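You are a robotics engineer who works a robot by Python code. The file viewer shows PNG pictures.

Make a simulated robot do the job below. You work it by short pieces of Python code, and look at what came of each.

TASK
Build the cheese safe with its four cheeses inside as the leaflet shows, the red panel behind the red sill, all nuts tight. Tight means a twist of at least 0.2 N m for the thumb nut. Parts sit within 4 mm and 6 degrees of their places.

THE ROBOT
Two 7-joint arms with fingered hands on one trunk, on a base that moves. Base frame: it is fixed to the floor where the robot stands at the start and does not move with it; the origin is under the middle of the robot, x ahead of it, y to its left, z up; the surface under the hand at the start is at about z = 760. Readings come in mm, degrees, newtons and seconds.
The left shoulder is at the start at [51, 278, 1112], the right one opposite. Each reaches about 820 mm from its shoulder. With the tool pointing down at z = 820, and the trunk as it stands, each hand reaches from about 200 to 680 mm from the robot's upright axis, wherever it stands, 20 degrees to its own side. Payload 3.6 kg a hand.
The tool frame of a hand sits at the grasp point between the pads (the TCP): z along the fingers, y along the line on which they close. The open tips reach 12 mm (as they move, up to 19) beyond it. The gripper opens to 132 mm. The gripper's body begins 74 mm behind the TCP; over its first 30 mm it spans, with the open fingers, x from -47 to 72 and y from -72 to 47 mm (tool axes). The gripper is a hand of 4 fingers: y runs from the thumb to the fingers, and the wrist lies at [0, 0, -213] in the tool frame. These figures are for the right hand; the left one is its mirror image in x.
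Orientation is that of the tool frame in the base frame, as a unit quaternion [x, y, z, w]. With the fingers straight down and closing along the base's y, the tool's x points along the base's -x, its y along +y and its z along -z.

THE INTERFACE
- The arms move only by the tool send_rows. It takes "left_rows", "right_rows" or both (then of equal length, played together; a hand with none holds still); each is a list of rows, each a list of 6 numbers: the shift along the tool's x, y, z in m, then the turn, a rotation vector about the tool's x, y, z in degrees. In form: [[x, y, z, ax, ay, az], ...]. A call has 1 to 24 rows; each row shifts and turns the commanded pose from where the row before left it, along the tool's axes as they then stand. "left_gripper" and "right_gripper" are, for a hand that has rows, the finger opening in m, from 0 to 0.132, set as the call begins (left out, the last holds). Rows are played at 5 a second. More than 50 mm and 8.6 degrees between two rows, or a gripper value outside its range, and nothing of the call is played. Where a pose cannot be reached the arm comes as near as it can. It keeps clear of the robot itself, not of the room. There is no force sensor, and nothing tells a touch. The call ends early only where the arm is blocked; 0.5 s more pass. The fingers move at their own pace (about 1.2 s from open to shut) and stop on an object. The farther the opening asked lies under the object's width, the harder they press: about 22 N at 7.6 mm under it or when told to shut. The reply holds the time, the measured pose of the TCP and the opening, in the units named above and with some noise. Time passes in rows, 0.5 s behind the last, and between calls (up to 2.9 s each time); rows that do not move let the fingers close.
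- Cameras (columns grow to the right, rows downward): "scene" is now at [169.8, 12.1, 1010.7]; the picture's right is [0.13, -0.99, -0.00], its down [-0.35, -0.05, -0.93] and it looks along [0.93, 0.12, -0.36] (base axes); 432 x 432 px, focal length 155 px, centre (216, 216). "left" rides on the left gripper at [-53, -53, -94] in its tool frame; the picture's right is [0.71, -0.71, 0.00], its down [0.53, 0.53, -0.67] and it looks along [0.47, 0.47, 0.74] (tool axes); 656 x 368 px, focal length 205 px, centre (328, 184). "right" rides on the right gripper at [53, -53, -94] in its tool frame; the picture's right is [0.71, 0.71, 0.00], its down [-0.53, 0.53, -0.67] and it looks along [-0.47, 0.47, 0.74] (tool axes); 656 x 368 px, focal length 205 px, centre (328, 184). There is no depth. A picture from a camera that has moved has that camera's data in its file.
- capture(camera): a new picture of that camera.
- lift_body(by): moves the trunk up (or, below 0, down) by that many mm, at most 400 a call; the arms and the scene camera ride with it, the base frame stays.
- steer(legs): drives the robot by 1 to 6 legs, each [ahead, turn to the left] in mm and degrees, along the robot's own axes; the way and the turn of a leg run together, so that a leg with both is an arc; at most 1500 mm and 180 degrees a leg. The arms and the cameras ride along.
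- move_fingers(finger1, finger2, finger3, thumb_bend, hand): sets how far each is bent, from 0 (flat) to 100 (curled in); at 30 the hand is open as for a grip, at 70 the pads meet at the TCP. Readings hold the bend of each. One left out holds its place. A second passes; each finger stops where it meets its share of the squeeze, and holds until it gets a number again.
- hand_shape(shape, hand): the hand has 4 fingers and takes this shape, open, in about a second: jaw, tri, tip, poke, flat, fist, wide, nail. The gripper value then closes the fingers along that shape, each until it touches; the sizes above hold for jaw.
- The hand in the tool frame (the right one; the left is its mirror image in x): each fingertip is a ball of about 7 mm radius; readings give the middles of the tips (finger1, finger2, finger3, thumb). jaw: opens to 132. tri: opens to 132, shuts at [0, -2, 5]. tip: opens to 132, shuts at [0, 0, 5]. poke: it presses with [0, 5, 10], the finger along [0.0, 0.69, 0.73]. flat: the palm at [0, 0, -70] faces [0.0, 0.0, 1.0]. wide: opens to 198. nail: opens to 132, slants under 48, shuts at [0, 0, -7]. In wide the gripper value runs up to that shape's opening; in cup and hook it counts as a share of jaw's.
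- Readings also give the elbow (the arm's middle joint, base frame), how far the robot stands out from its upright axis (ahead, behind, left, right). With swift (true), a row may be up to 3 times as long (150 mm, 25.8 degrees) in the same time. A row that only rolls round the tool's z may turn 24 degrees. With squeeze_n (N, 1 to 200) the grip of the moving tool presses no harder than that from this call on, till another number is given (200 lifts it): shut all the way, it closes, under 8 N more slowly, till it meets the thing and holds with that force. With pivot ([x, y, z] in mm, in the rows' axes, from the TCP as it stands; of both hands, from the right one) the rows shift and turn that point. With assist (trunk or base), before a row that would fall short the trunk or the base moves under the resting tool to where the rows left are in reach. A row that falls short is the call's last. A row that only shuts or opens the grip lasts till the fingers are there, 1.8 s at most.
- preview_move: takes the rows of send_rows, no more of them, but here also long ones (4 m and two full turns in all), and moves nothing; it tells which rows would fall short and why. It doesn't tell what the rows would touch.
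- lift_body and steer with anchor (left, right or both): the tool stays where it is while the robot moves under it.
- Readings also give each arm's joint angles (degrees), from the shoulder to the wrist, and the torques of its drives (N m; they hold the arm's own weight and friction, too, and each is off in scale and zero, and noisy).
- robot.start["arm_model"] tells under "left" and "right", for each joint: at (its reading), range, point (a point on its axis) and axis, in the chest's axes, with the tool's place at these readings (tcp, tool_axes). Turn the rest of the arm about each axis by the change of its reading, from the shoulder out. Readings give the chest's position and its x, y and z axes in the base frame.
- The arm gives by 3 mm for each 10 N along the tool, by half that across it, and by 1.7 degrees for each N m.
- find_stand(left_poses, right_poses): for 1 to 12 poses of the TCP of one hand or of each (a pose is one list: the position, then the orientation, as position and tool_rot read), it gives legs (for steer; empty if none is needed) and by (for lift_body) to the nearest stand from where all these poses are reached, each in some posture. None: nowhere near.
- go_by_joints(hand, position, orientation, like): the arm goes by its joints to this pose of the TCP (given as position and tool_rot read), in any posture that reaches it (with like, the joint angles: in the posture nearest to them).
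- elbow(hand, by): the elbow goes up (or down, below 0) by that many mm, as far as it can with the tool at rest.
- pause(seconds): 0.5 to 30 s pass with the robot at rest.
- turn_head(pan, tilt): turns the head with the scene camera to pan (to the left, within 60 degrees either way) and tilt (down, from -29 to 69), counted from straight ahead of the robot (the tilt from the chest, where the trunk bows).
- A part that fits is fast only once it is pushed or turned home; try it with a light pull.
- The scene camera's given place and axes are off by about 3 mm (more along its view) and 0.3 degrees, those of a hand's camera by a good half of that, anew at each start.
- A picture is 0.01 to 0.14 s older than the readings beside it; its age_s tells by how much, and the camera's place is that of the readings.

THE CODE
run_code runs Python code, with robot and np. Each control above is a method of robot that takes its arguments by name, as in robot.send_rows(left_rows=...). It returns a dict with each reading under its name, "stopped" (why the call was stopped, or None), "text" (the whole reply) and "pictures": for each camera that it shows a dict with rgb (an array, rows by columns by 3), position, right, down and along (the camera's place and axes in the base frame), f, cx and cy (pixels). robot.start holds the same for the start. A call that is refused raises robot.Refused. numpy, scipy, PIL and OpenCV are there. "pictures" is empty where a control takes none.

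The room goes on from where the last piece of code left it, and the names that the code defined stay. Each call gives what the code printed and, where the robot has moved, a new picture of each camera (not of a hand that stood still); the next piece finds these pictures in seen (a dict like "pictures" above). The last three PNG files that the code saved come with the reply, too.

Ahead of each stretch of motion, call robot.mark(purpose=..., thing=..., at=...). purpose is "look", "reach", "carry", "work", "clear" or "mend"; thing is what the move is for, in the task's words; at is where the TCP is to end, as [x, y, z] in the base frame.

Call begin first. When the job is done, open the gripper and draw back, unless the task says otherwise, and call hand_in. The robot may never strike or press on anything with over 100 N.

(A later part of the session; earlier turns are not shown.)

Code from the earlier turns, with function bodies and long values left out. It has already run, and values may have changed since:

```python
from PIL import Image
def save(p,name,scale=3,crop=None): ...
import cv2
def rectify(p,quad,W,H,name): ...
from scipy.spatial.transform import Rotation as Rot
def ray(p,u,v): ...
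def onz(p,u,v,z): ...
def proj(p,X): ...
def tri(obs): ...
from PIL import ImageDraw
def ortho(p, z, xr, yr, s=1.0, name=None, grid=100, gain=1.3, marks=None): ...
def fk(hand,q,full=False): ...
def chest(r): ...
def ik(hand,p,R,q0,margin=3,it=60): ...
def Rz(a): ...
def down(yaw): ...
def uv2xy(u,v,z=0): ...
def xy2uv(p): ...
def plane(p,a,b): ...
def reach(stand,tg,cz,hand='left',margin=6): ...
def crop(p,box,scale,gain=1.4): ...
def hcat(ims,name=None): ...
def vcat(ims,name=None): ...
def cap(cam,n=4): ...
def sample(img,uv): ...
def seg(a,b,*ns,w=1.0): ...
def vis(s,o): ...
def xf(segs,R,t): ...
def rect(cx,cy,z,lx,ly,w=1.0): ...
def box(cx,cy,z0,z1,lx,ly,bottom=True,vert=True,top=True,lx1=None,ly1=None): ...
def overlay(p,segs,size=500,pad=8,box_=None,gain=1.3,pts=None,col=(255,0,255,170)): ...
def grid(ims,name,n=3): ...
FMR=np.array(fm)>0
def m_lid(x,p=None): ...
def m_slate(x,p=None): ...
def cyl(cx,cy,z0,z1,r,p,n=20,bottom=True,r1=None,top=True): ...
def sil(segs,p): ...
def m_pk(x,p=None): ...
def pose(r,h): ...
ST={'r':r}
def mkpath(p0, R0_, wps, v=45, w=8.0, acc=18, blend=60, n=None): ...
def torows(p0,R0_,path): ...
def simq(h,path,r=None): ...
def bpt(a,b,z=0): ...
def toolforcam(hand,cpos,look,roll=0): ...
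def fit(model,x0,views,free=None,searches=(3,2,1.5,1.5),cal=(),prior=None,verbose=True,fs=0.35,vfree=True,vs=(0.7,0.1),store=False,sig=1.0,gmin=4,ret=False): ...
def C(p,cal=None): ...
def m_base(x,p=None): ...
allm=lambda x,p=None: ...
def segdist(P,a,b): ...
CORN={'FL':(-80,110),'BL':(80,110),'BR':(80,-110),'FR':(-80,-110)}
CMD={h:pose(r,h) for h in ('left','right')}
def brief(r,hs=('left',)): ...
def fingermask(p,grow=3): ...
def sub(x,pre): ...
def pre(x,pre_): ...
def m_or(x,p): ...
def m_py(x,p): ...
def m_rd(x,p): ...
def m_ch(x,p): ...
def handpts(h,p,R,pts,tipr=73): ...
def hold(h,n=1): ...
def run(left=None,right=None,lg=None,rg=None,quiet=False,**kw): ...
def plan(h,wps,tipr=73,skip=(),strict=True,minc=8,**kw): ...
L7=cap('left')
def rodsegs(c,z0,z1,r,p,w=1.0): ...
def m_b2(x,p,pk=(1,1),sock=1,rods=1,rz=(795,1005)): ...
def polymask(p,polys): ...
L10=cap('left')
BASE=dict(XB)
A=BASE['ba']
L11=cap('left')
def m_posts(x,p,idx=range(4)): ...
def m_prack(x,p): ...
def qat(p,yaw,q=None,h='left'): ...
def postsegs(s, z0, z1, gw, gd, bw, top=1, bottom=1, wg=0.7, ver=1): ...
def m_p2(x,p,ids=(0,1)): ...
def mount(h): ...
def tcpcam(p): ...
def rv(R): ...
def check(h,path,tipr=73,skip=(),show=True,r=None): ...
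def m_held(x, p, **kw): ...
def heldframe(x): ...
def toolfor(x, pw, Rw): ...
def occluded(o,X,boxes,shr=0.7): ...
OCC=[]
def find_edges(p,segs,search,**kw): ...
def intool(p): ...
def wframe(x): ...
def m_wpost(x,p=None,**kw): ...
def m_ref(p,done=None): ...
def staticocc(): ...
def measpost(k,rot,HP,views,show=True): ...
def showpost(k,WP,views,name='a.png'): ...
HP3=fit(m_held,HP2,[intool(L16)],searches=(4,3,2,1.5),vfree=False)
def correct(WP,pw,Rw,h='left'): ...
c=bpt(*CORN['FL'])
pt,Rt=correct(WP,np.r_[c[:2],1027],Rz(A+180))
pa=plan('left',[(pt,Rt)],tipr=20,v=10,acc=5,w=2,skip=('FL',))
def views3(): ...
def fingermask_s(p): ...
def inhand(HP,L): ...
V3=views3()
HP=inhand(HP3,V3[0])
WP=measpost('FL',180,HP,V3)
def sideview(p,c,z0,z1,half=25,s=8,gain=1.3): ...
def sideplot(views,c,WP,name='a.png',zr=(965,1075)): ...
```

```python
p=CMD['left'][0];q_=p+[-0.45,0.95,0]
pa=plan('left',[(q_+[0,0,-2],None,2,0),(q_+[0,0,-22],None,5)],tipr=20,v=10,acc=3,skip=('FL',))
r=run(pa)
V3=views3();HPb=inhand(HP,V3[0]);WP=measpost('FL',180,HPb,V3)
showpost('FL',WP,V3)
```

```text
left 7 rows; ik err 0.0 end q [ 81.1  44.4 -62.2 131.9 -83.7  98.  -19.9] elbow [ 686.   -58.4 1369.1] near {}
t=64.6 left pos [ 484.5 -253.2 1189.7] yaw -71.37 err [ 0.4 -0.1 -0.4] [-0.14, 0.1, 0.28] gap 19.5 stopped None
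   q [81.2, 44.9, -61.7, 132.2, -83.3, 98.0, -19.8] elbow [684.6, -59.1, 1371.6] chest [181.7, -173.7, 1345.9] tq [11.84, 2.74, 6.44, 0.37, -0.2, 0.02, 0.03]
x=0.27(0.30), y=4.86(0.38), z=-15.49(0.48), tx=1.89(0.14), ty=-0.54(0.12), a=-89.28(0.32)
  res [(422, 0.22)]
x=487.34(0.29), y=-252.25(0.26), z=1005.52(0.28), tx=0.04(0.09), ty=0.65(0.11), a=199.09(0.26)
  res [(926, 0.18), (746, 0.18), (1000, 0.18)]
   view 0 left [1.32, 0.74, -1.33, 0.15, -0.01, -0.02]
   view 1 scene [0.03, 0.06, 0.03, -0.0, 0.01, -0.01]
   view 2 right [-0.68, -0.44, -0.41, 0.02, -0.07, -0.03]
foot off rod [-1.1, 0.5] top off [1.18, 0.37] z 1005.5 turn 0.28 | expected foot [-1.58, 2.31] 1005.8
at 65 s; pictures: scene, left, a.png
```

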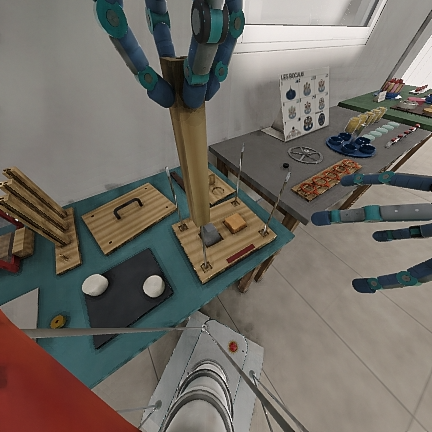

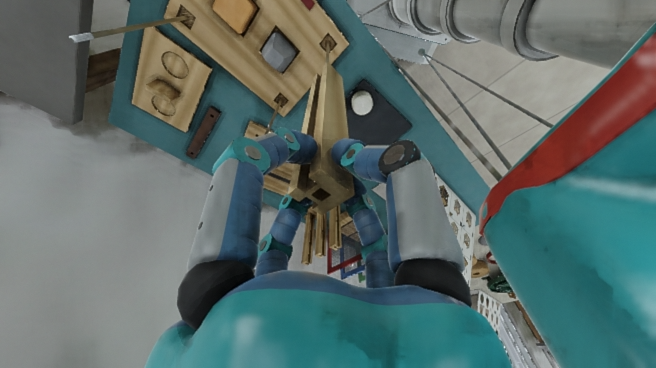

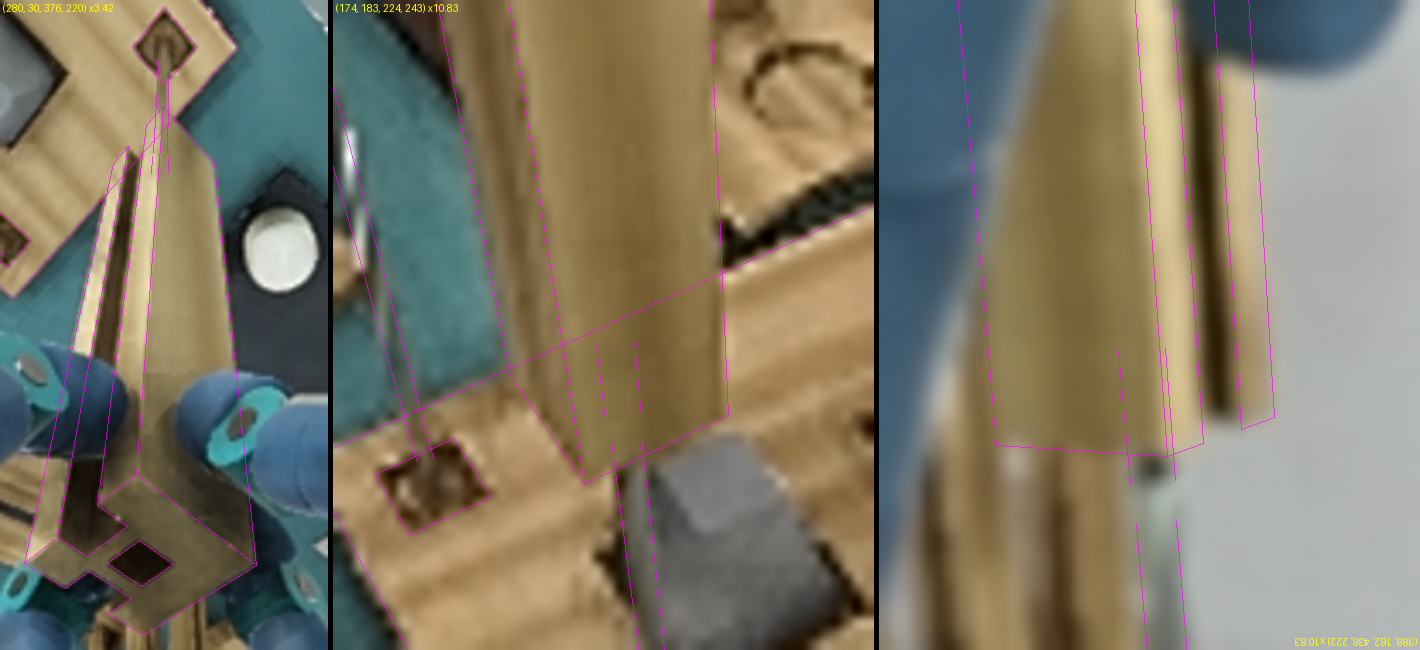

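```python
p=CMD['left'][0];q_=p+[-0.9,-0.3,0]
pa=plan('left',[(q_+[0,0,-30],None,15),(q_+[0,0,-211],None,22)],tipr=20,v=22,acc=6,skip=('FL',))
r=run(pa)
V3=views3();HPb=inhand(HPb,V3[0]);WP=measpost('FL',180,HPb,V3)
def showfoot(k,WP,views,name='a.png',ov=True):
    c=bpt(*CORN[k]);ims=[]
    for v in views:
        u=proj(C(v),np.r_[c[:2],795]);b=(int(u[0]-20),int(u[1]-22),int(u[0]+20),int(u[1]+22))
        im=overlay(v,(m_wpost(WP)+m_ref(v)) if ov else [],size=560,box_=b);ims.append(im.rotate(180) if v['cam']=='right' else im)
    return hcat(ims,name)
showfoot('FL',WP,V3)
```

```text
left 14 rows; ik err 0.1 end q [  60.5   37.6  -84.4  122.2 -118.5   84.9  -25.6] elbow [ 665.6  -43.2 1241. ] near {}
t=67.9 left pos [ 483.3 -253.9  978.6] yaw -71.62 err [ 0.1 -0.5 -0.5] [-0.04, 0.04, 0.03] gap 20.0 stopped None
   q [60.3, 37.8, -84.0, 122.8, -118.6, 85.3, -25.3] elbow [663.6, -44.1, 1238.2] chest [181.6, -173.8, 1345.9] tq [10.63, 2.18, 6.19, 2.87, -0.23, -0.07, -0.01]
x=0.32(0.25), y=5.59(0.28), z=-15.42(0.38), tx=1.66(0.11), ty=-0.46(0.11), a=-88.60(0.30)
  res [(447, 0.19)]
x=487.57(0.28), y=-251.42(0.33), z=794.02(0.39), tx=0.33(0.13), ty=0.16(0.09), a=199.83(0.29)
  res [(857, 0.21), (462, 0.24), (1134, 0.19)]
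   view 0 left [1.88, 0.09, -1.35, 0.06, -0.07, -0.16]
   view 1 scene [-0.02, 0.01, -0.0, 0.0, 0.0, -0.0]
   view 2 right [-0.77, -0.72, -0.12, 0.01, -0.07, -0.04]
foot off rod [-0.86, 1.34] top off [-0.31, 0.2] z 794.0 turn 1.02 | expected foot [-1.13, 2.8] 794.7
at 68 s; pictures: scene, left, a.png
```

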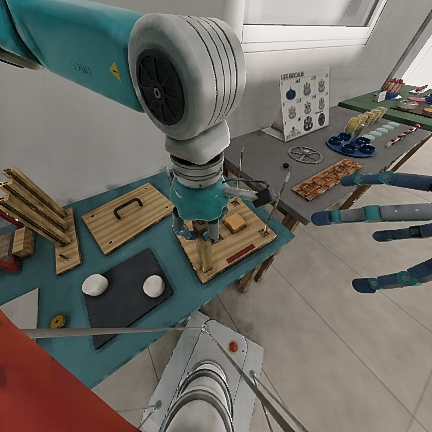

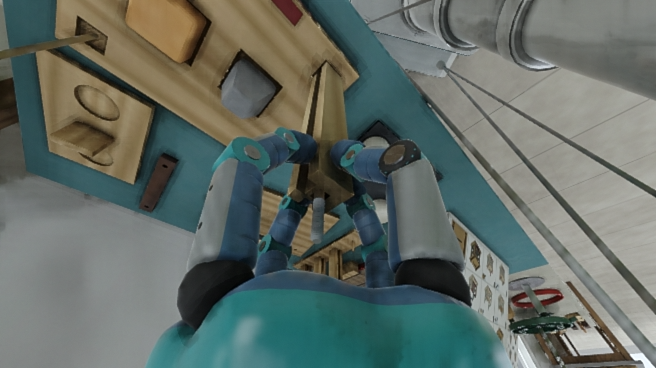

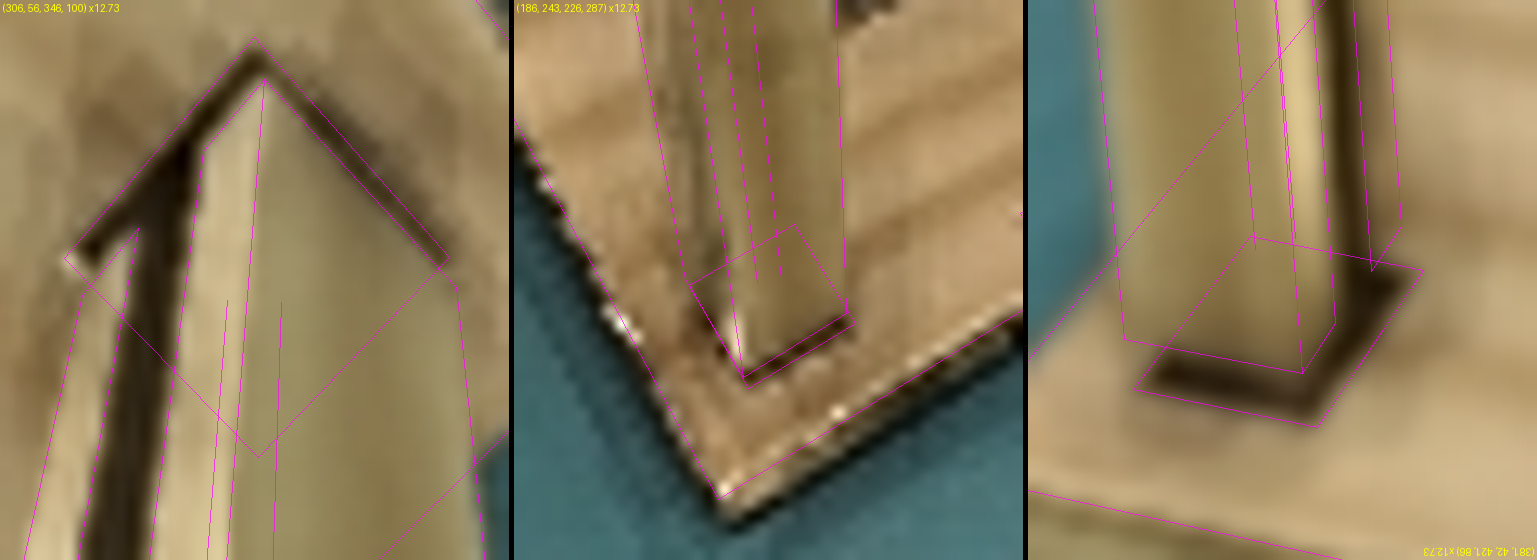

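```python
pt,Rt=correct(WP,np.r_[c[:2],790],Rz(A+180))
pa=plan('left',[(pt,Rt,3,0),(pt+[0,0,-13],None,4)],tipr=20,v=10,acc=3,w=1.5,skip=('FL',))
r=run(pa)
V3=views3();HPb=inhand(HPb,V3[0]);WP=measpost('FL',180,HPb,V3)
showfoot('FL',WP,V3,ov=False)
```

```text
left 7 rows; ik err 0.0 end q [  58.9   37.   -85.7  120.5 -121.1   83.4  -27.3] elbow [ 662.   -41.2 1231.6] near {}
t=69.8 left pos [ 483.8 -255.   969.1] yaw -72.76 err [ 0.2 -1.4  7. ] [-0.13, -0.19, -0.11] gap 21.5 stopped None
   q [59.7, 37.5, -85.0, 121.8, -120.2, 84.3, -26.7] elbow [665.7, -42.0, 1237.4] chest [180.9, -173.1, 1346.0] tq [6.75, 2.8, 2.92, 1.23, -0.26, -0.44, 0.01]
x=0.28(0.28), y=6.34(0.35), z=-16.80(0.42), tx=2.88(0.14), ty=-0.62(0.12), a=-87.96(0.33)
  res [(449, 0.22)]
x=489.28(0.49), y=-249.90(0.58), z=779.03(0.85), tx=1.76(0.24), ty=-0.86(0.19), a=199.98(0.52)
  res [(679, 0.25), (446, 0.27), (1089, 0.19)]
   view 0 left [1.66, -1.13, 0.08, 0.11, -0.06, -0.0]
   view 1 scene [0.09, -0.05, 0.03, 0.01, 0.02, -0.01]
   view 2 right [-0.99, -1.1, 0.56, 0.01, -0.03, -0.06]
foot off rod [0.84, 2.86] top off [-2.17, -3.29] z 779.0 turn 1.17 | expected foot [-3.45, -0.16] 779.2
at 70 s; pictures: scene, left, a.png
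```

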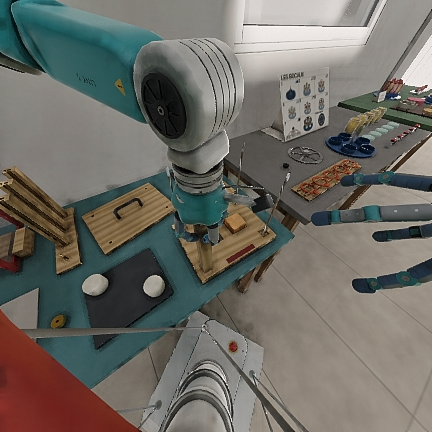

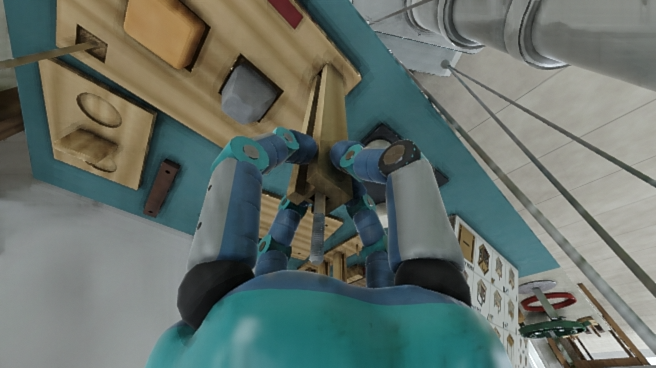

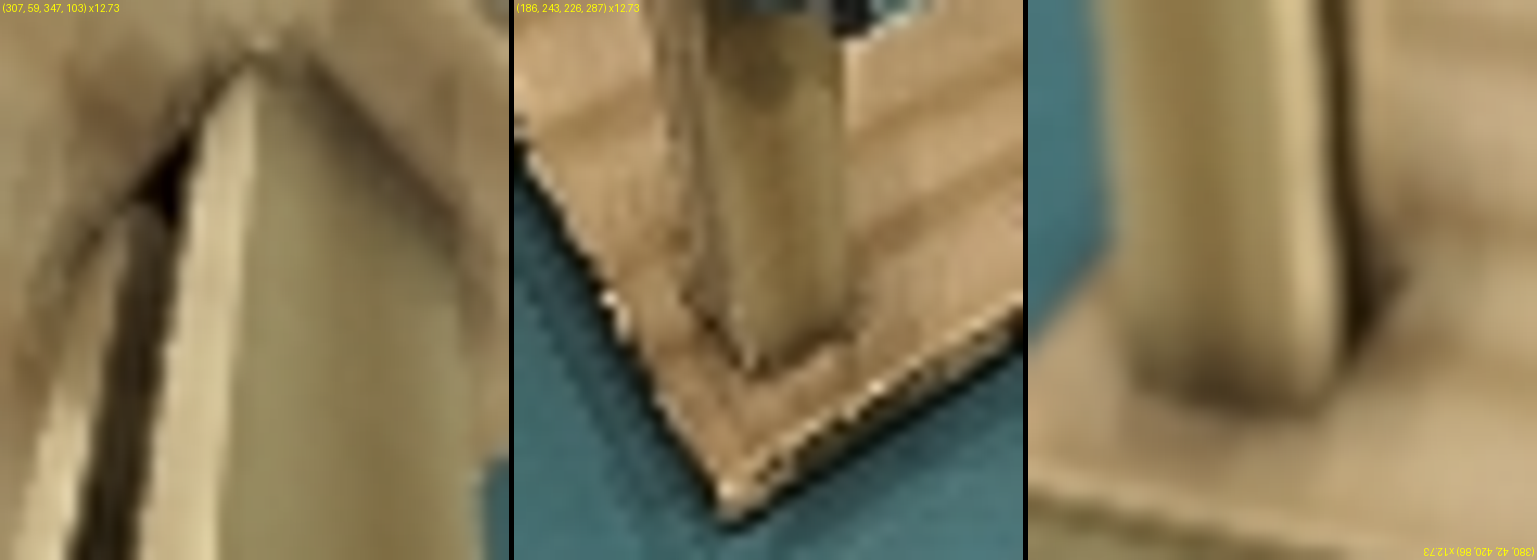

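```python
def measpost(k,rot,HP,views,show=True,x0=None,meas=False):
    t_,Rh=heldframe(HP);pc,Rc=pose(ST['r'],'left') if meas else CMD['left'];Rw=Rc@Rh;pb=pc+Rc@t_+Rw@[0,0,-200];e=rv(Rw@Rz(-A-rot))
    x=x0 or dict(x=pb[0],y=pb[1],z=pb[2],tx=e[0],ty=e[1],a=A+rot+e[2])
    for v in views:v['vs']=(0.3,0.05) if v['cam']=='scene' else (1.2,0.12)
    for rep,se in enumerate([(4,3,2) if x0 is None else (2,),(1.5,1.5)]):
        t2,R2=wframe(x);OCC[:]=staticocc()+[(R2,t2+R2@[0,0,100],(13,13,100))]
        x=fit(lambda x,p:m_wpost(x)+m_ref(p),x,views,searches=se,store=True,verbose=rep*show)
    c=bpt(*CORN[k]);t2,R2=wframe(x);B=Rz(-A)[:2,:2]
    print('foot off rod xy',np.round(t2[:2]-c[:2],2).tolist(),'ab',np.round(B@(t2[:2]-c[:2]),2).tolist(),'top off xy',np.round((t2+R2@[0,0,200])[:2]-c[:2],2).tolist(),'z',round(x['z'],1),'turn',round(x['a']-A-rot,2),'| expected foot',np.round(pb[:2]-c[:2],2).tolist(),round(pb[2],1))
    return x
for v in V3:v.pop('d',None)
OCC[:]=staticocc()+[(Rz(A),np.r_[c[:2],886],(15,15,100))]
fit(lambda x,p:m_ref(p),{},V3,free=[],searches=(5,3,2,1.5),store=True,verbose=2)
WP=measpost('FL',180,HPb,V3,x0=dict(x=c[0],y=c[1],z=786,tx=0,ty=0,a=A+181),meas=True)
a1=showfoot('FL',WP,V3)
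ims=[]
for v,k in ((L7,'FR'),(L10,'FL'),(L11,'BR')):
    cc=bpt(*CORN[k]);sg=[]
    for z in (786.4,780.4,776.4):sg+=xf(rect(0,0,z,27.3,27.3),Rz(A),cc)
    ims.append(overlay(v,sg,size=500,gain=2,col=(255,0,255,110)))
vcat([a1,hcat(ims)],'a.png')
```

```text
res [(395, 0.22), (347, 0.23), (780, 0.17)]
   view 0 left [1.64, -1.25, 0.07, 0.1, -0.06, -0.01]
   view 1 scene [0.06, -0.02, 0.01, 0.0, 0.02, -0.01]
   view 2 right [-0.89, -0.85, 0.35, 0.02, -0.03, -0.06]
x=487.35(0.40), y=-252.68(0.47), z=786.21(0.39), tx=0.06(0.17), ty=0.51(0.14), a=199.04(0.30)
  res [(846, 0.2), (443, 0.28), (1128, 0.19)]
foot off rod xy [-1.09, 0.08] ab [-1.01, 0.42] top off xy [0.7, -0.13] z 786.2 turn 0.23 | expected foot [-2.6, -2.01] 786.1
at 70 s; pictures: a.png
```

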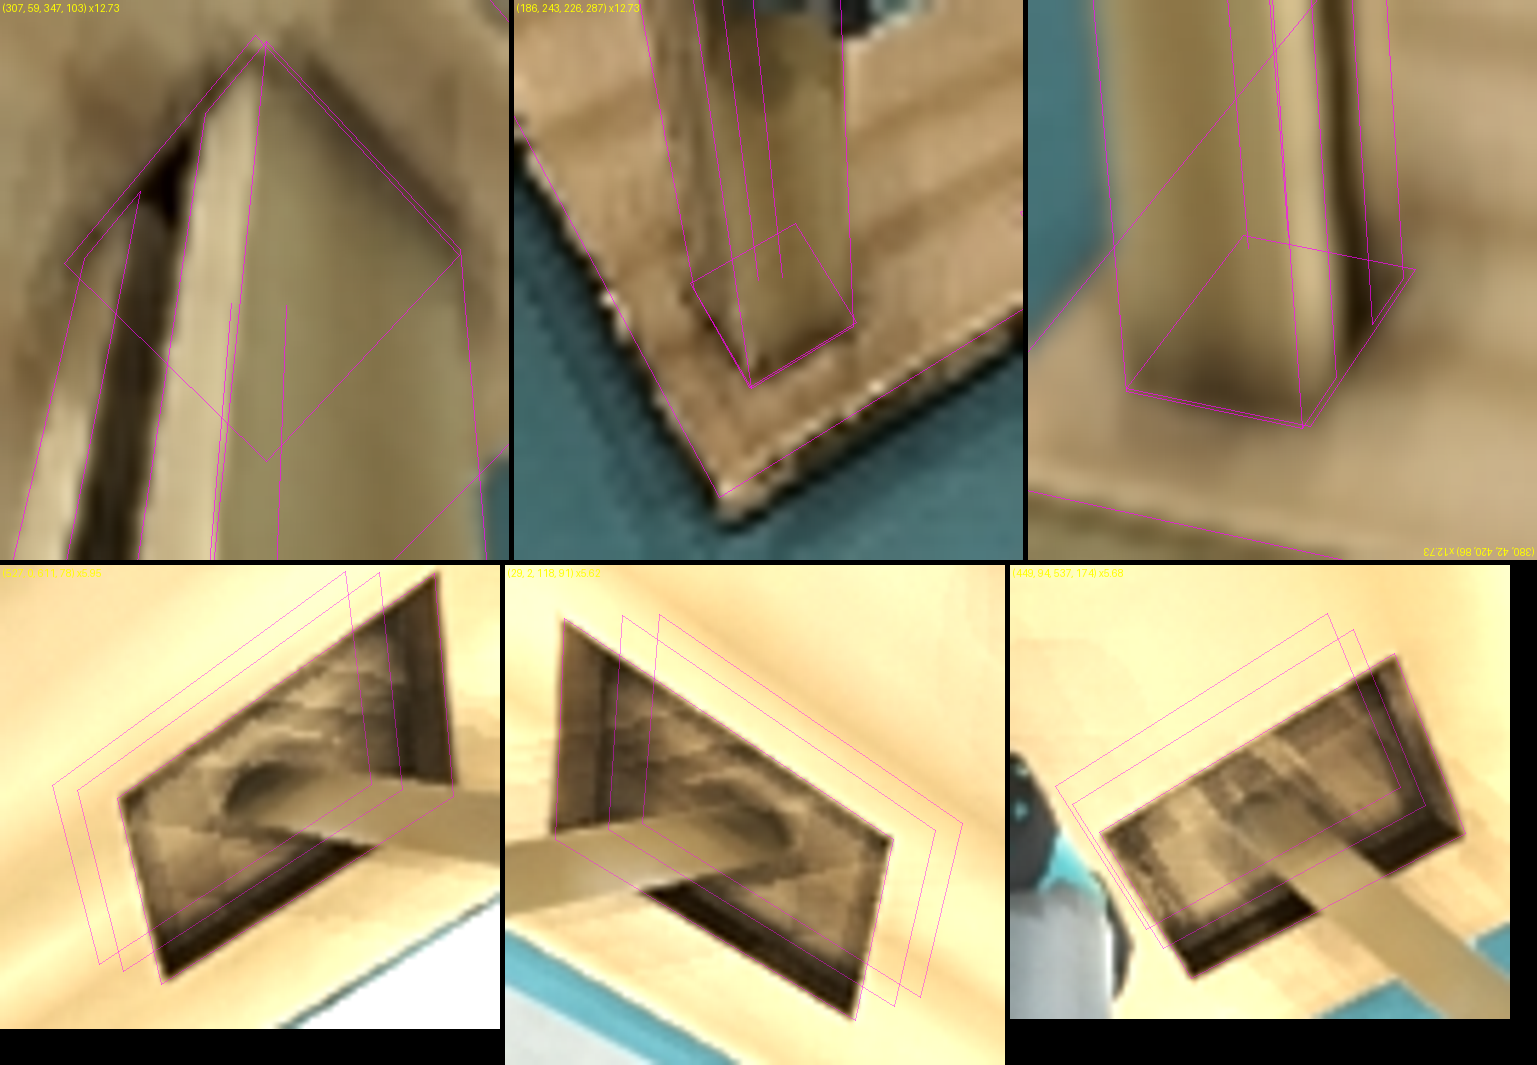

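```python
robot.mark(purpose="mend", thing="first post", at=[c[0],c[1],965])
p,R=CMD['left']
def leanfoot(p,R,dxy,L=185):
    # turn the hand about its TCP so that a point L below moves by dxy
    w=np.cross([0,0,-1.],np.r_[dxy,0])/L
    return p,Rot.from_rotvec(w).as_matrix()@R
ua=Rz(A)[:2,0];ub=Rz(A)[:2,1]
_,R2=leanfoot(p,R,1.6*ua-0.3*ub)
pa=plan('left',[(np.r_[p[:2],971.5],None,5,0),(np.r_[p[:2]+0.2*ua,971.6],R2)],tipr=20,v=10,acc=5,w=1.5,skip=('FL',))
r=run(pa)
V3=views3();HPb=inhand(HPb,V3[0])
def reg(V3,k,z):
    c=bpt(*CORN[k])
    for v in V3:v['vs']=(0.3,0.05) if v['cam']=='scene' else (1.2,0.12)
    OCC[:]=staticocc()+[(Rz(A),np.r_[c[:2],z+100],(15,15,100))]
    fit(lambda x,p:m_ref(p),{},V3,free=[],searches=(5,3,2,1.5),store=True,verbose=0)
reg(V3,'FL',788)
WP=measpost('FL',180,HPb,V3,x0=dict(x=c[0],y=c[1],z=788,tx=0,ty=0,a=A+180),meas=True)
a1=showfoot('FL',WP,V3);print(r['left_fingertips'])
```

```text
left 4 rows; ik err 0.1 end q [  59.8   37.1  -85.1  121.5 -120.2   84.6  -26.6] elbow [ 663.   -42.6 1236.9] near {}
t=71.1 left pos [ 483.9 -253.3  972.5] yaw -72.60 err [0.2 0.2 0.9] [-0.02, 0.17, 0.05] gap 20.9 stopped None
   q [59.9, 37.6, -85.0, 122.5, -120.2, 84.8, -26.1] elbow [665.3, -41.4, 1235.9] chest [181.7, -173.8, 1345.9] tq [11.25, 2.27, 6.24, 3.13, -0.15, 0.08, 0.02]
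x=0.64(0.31), y=6.95(0.42), z=-15.43(0.46), tx=2.70(0.15), ty=-0.76(0.12), a=-87.80(0.34)
  res [(425, 0.21)]
x=487.79(0.28), y=-252.71(0.34), z=786.22(0.41), tx=-0.55(0.14), ty=0.48(0.11), a=199.53(0.32)
  res [(840, 0.22), (469, 0.28), (1124, 0.18)]
foot off rod xy [-0.64, 0.05] ab [-0.59, 0.25] top off xy [1.04, 1.97] z 786.2 turn 0.72 | expected foot [-0.81, 0.53] 788.2
[[-17.8, 0.0, 3.8], [-0.4, 15.7, 4.3], [14.6, -0.4, 4.0], [-0.2, -11.9, 4.4]]
at 71 s; pictures: scene, a.png
```

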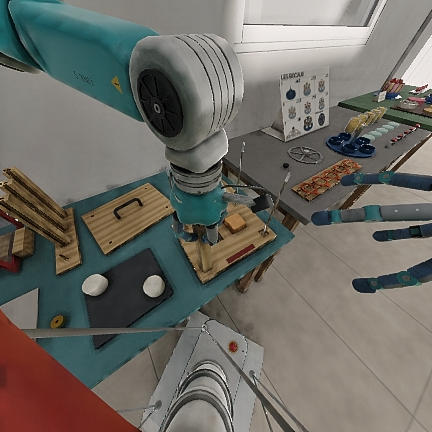

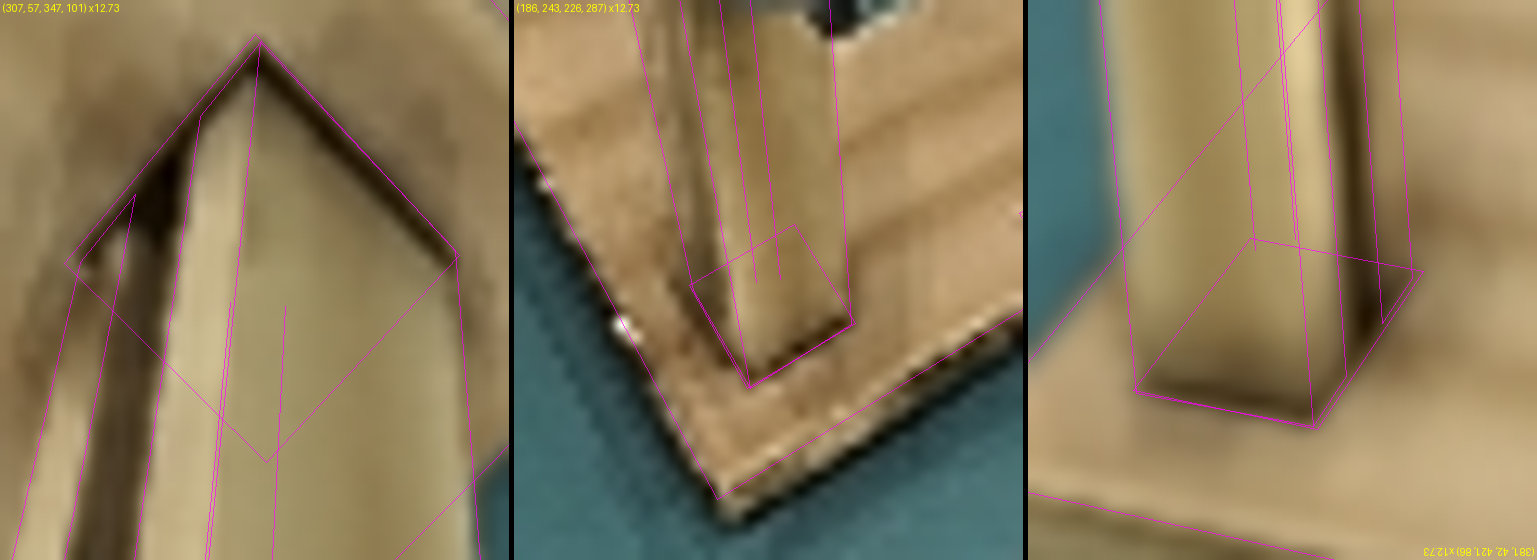

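```python
def gapprof(L,k,zf,name=None):
    # look straight down on the socket rim plane, base axes
    c=bpt(*CORN[k]);pc=C(L);o=Rz(-A)@(pc['position']-np.r_[c[:2],0]);sa,sb=np.sign(o[:2]);out=[]
    us=np.arange(6,22,0.1);pl=Image.new('RGB',(800,400),(255,255,255));dr=ImageDraw.Draw(pl);X=lambda u:(u-6)*50
    for u in range(6,22):dr.line([(X(u),385),(X(u),400)],fill=0);dr.text((X(u)+2,385),str(u),fill=0)
    for ax,col in ((0,(255,0,0)),(1,(0,0,255))):
        vs=np.r_[np.linspace(6.5,11,8),np.linspace(-11,-6.5,8)]
        P=np.zeros((len(us),len(vs),3));P[...,ax]=(sa,sb)[ax]*us[:,None];P[...,1-ax]=vs[None,:];P[...,2]=BASE['bz']
        uv=proj(pc,P@Rz(A).T+np.r_[c[:2],0])-.5
        g=cv2.remap(np.asarray(L['rgb'],np.float32).mean(2),uv[...,0].astype(np.float32),uv[...,1].astype(np.float32),cv2.INTER_CUBIC).mean(1)
        dr.line([(X(u),380-2.5*v) for u,v in zip(us,g)],fill=col,width=2)
        oo=abs(o[ax]);ex=oo+(13-oo)*(o[2]-BASE['bz'])/(o[2]-zf);dr.line([(X(ex),0),(X(ex),380)],fill=col)
    dr.line([(X(13.65),0),(X(13.65),380)],fill=0);dr.text((5,5),f'red: a side {sa}, blue: b side {sb}',fill=0)
    if name:pl.save(name)
    return pl
reg(V3,'FL',788)
hcat([gapprof(V3[0],'FL',787.8),ortho(C(V3[0]),BASE['bz'],(c[0]-25,c[0]+25),(c[1]-25,c[1]+25),10,grid=0)],'a.png')
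```

```text
at 71 s; pictures: a.png
```

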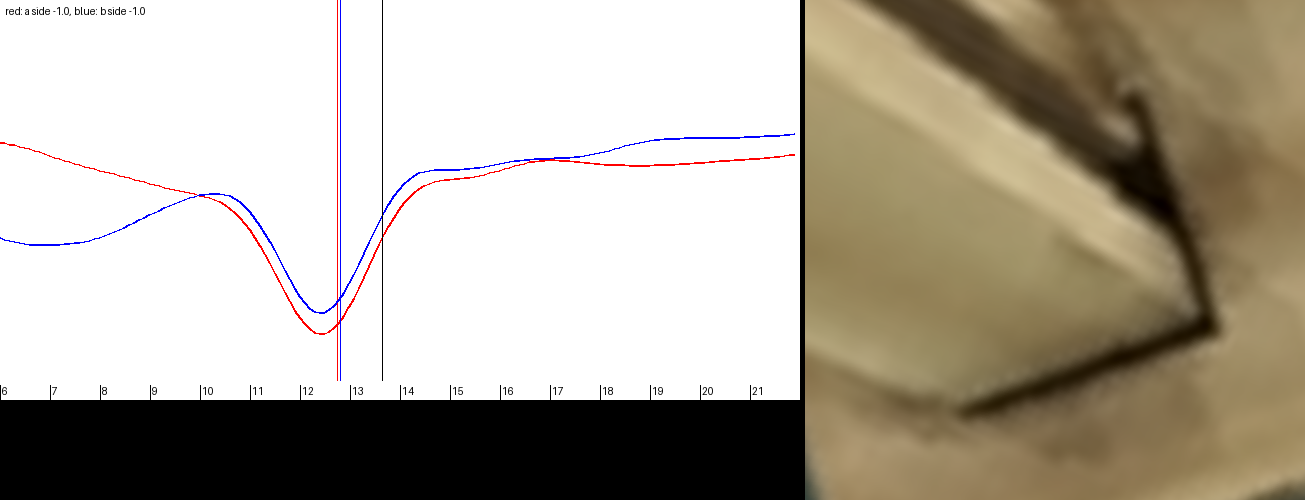

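```python
p,R=CMD['left']
_,R2=leanfoot(p,R,-0.8*ua-0.5*ub)
r=run([(p,R2)])
V3=views3();reg(V3,'FL',788)
hcat([gapprof(V3[0],'FL',787.8),ortho(C(V3[0]),BASE['bz'],(c[0]-25,c[0]+25),(c[1]-25,c[1]+25),10,grid=0)],'a.png')
```

```text
t=71.8 left pos [ 484.2 -253.6  972.2] yaw -72.60 err [ 0.5 -0.1  0.6] [0.21, -0.01, 0.05] gap 20.9 stopped None
   q [59.9, 37.6, -84.9, 122.4, -120.1, 84.7, -26.2] elbow [667.4, -43.5, 1234.2] chest [181.6, -173.7, 1345.9] tq [11.23, 2.76, 6.23, 3.0, -0.21, 0.07, 0.0]
at 72 s; pictures: scene, a.png
```

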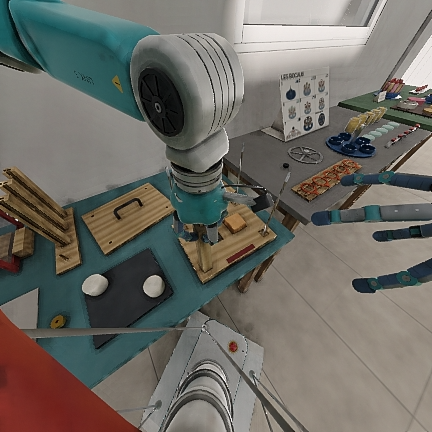

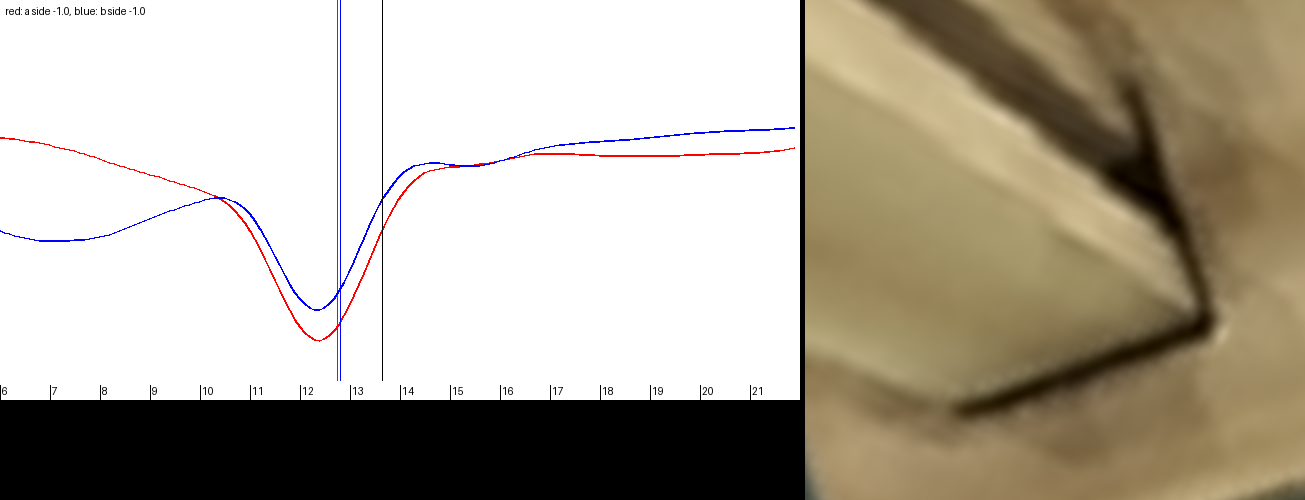

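```python
hcat([crop(V3[0],(280,150,370,275),7,gain=2.2),ortho(C(V3[0]),987.5,(c[0]-25,c[0]+25),(c[1]-25,c[1]+25),16,grid=0,gain=2.2,marks=[c])],'a.png')
```

```text
at 72 s; pictures: a.png
```

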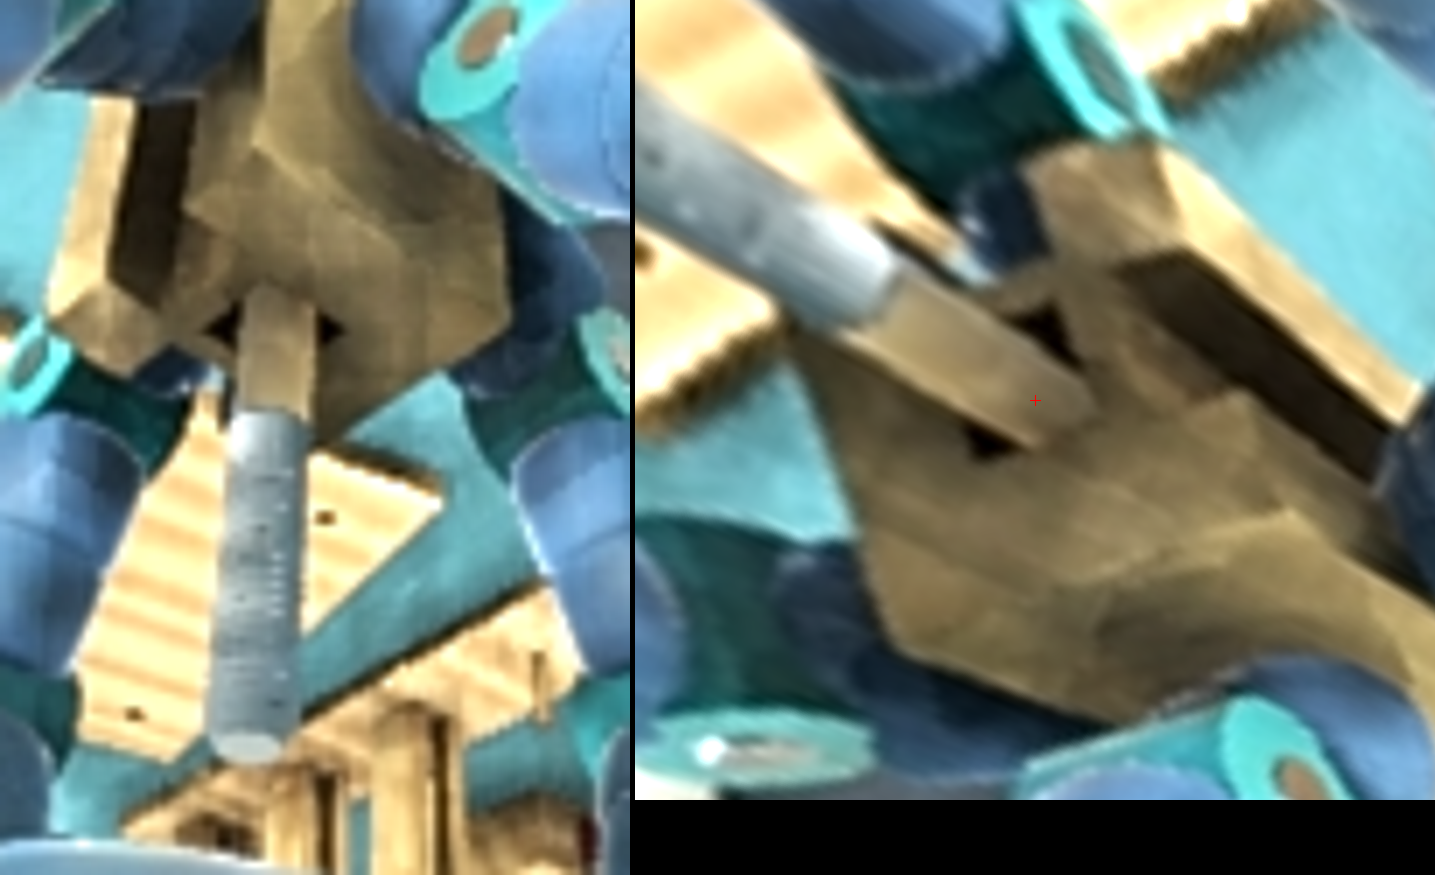

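```python
p,R=CMD['left']
r=run([(p+np.r_[-1.6*ua-1.2*ub,0],R)])
V3=views3();reg(V3,'FL',788)
def gapview(V3,k,zf,name='a.png'):
    c=bpt(*CORN[k])
    vcat([hcat([gapprof(V3[0],k,zf),ortho(C(V3[0]),BASE['bz'],(c[0]-20,c[0]+20),(c[1]-20,c[1]+20),10,grid=0)]),hcat([crop(V3[0],(285,165,360,225),8,gain=2.2),showfoot(k,None,V3[2:],None,ov=False)])],name)
gapview(V3,'FL',787.8)
```

```text
t=72.5 left pos [ 482.7 -255.2  971.5] yaw -72.60 err [ 0.1 -0.  -0.1] [0.21, -0.01, 0.05] gap 19.9 stopped None
   q [59.9, 37.2, -85.0, 122.1, -120.2, 84.8, -26.0] elbow [663.4, -47.0, 1236.1] chest [181.8, -173.7, 1345.9] tq [10.47, 2.47, 6.23, 3.35, -0.17, 0.0, 0.05]
at 72 s; pictures: scene, a.png
```

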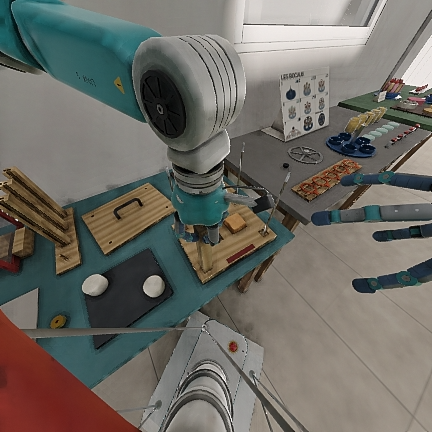

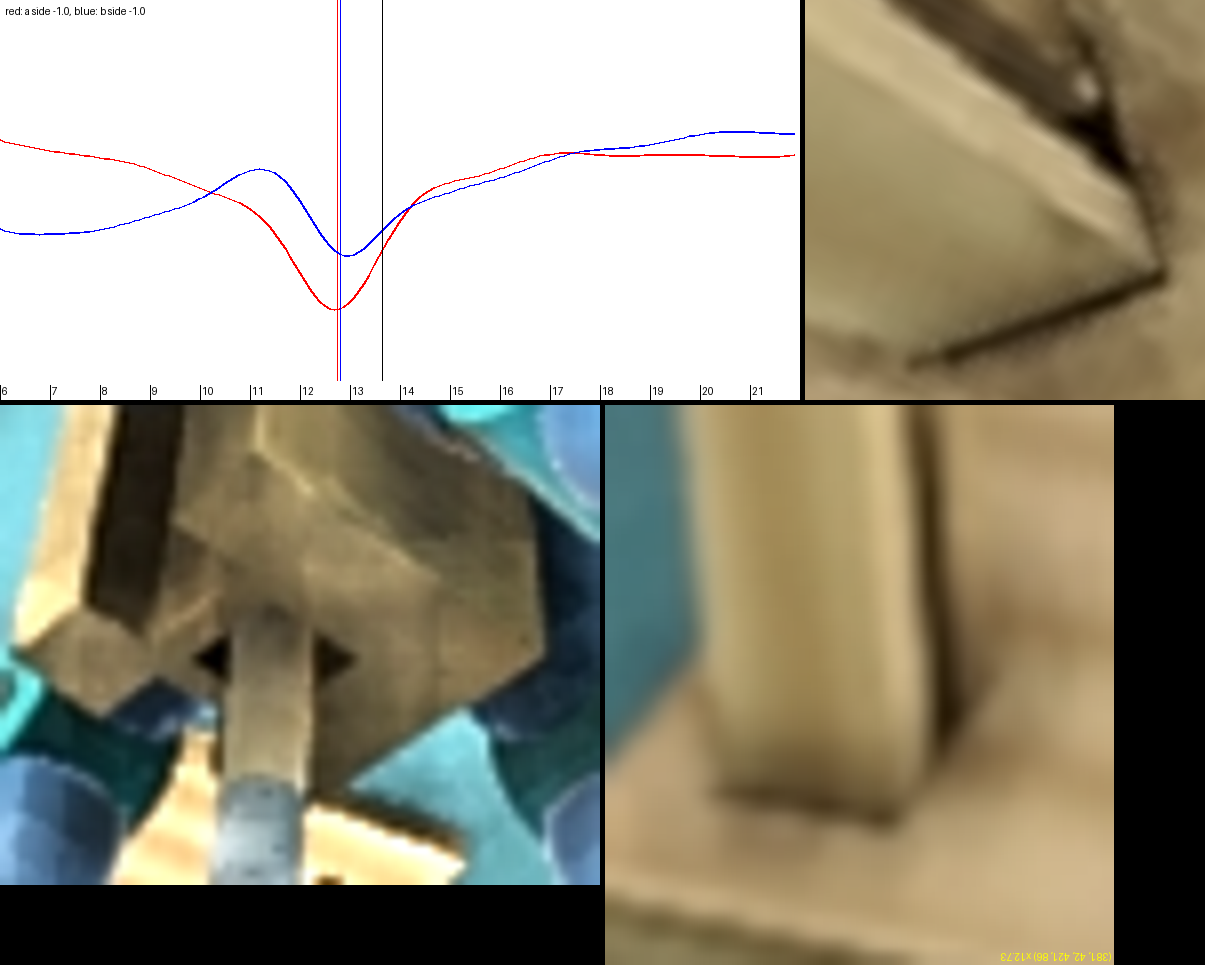

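```python
p,R=CMD['left'];q_=p+np.r_[-0.5*ua,0]
r=run([(q_,R),(q_+[0,0,-2],R),(q_+[0,0,-4],R),(q_+[0,0,-6.5],R)])
V3=views3();reg(V3,'FL',784);HPb=inhand(HPb,V3[0])
print(tcpcam(V3[0])[0])
gapview(V3,'FL',786.4)
```

```text
t=73.8 left pos [ 483.2 -255.5  970.1] yaw -72.60 err [ 1.1 -0.2  5. ] [0.07, -0.19, 0.05] gap 20.7 stopped None
   q [59.9, 37.0, -85.1, 121.9, -120.5, 84.8, -26.1] elbow [661.5, -43.9, 1236.9] chest [181.3, -173.2, 1346.0] tq [8.41, 1.41, 4.14, 1.94, -0.24, -0.66, 0.0]
x=0.30(0.28), y=6.77(0.37), z=-16.49(0.41), tx=2.34(0.24), ty=-0.13(0.18), a=-87.89(0.32)
  res [(427, 0.19)]
[ 482.7 -255.1  968.9]
at 74 s; pictures: scene, a.png
```

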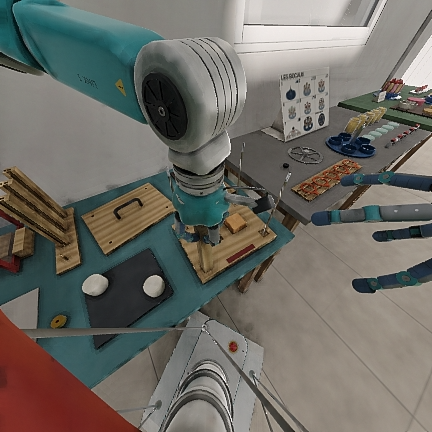

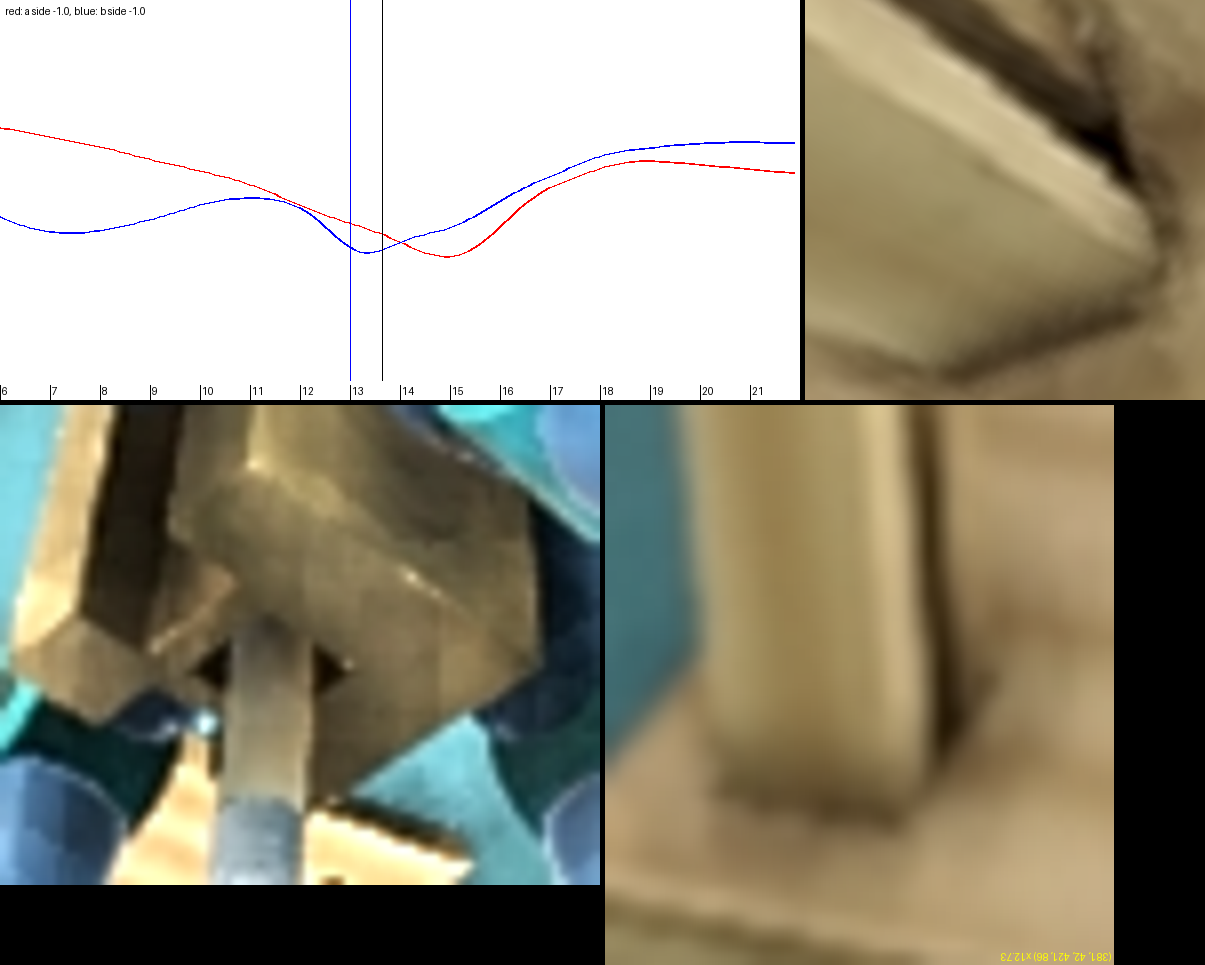

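```python
p,R=CMD['left']
path=[(np.r_[p[:2],968],R),(np.r_[p[:2],970.0],R)]
for i in range(1,6):path.append((np.r_[p[:2]+0.45*i*ua+0.05*i*ub,970.0-0.1*i],R))
r=run(path)
V3=views3();reg(V3,'FL',784);HPb=inhand(HPb,V3[0])
print(tcpcam(V3[0])[0])
gapview(V3,'FL',786.4)
```

```text
t=75.7 left pos [ 485.5 -254.9  970. ] yaw -72.60 err [ 1.3 -0.5  0.5] [0.11, 0.06, 0.05] gap 19.9 stopped None
   q [59.9, 37.4, -85.0, 121.9, -120.1, 84.5, -26.5] elbow [659.6, -43.4, 1235.4] chest [181.4, -173.6, 1345.9] tq [10.72, 3.14, 5.85, 2.64, -0.44, 0.11, 0.0]
x=0.27(0.24), y=6.62(0.30), z=-15.94(0.40), tx=2.48(0.16), ty=-0.14(0.13), a=-88.00(0.29)
  res [(426, 0.16)]
[ 484.3 -254.7  969.9]
at 76 s; pictures: scene, a.png
```

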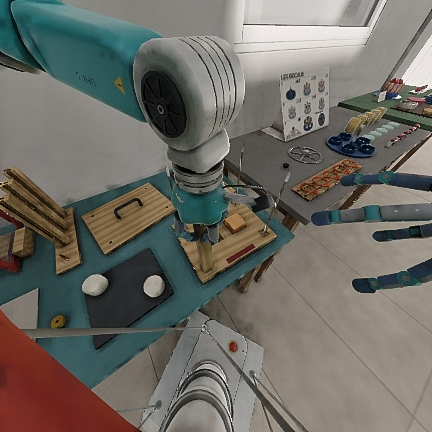

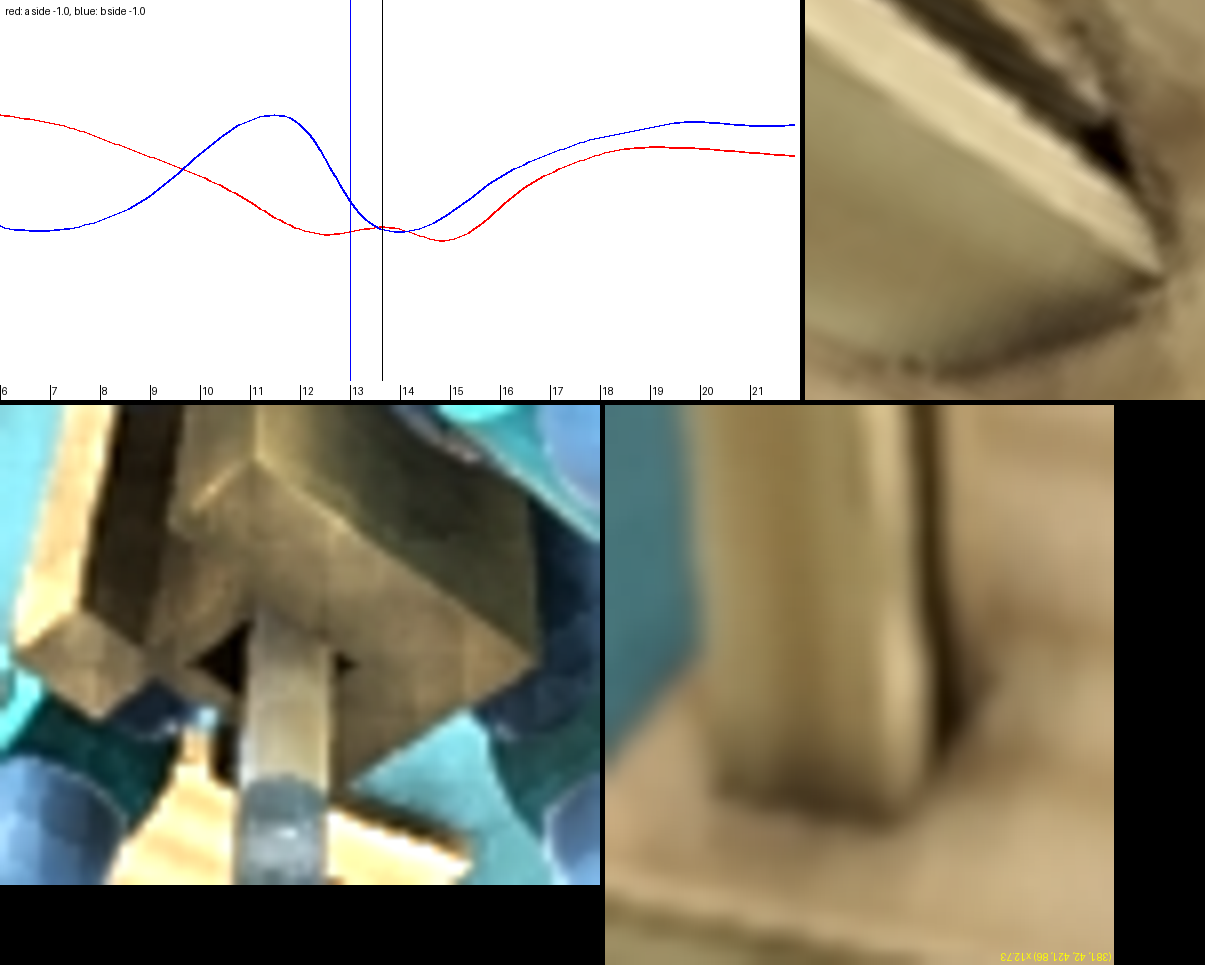

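```python
p,R=CMD['left']
_,R2=leanfoot(p,R,-0.9*ua)
r=run([(np.r_[p[:2],971.6],R),(np.r_[p[:2]-1.35*ua-0.15*ub,971.6],R2)])
V3=views3();reg(V3,'FL',788);HPb=inhand(HPb,V3[0])
gapview(V3,'FL',787.6)
```

```text
t=77.3 left pos [ 482.7 -254.6  972.4] yaw -72.51 err [-0.3  0.3  0.8] [0.32, -0.44, 0.14] gap 19.6 stopped None
   q [60.1, 37.0, -84.9, 122.0, -119.9, 85.0, -26.1] elbow [663.6, -46.1, 1236.5] chest [181.7, -173.3, 1345.9] tq [11.93, 1.68, 7.06, 3.09, -0.51, -0.41, 0.01]
x=0.34(0.28), y=6.24(0.35), z=-15.79(0.41), tx=1.52(0.13), ty=-0.28(0.11), a=-87.79(0.32)
  res [(407, 0.18)]
at 77 s; pictures: scene, a.png
```

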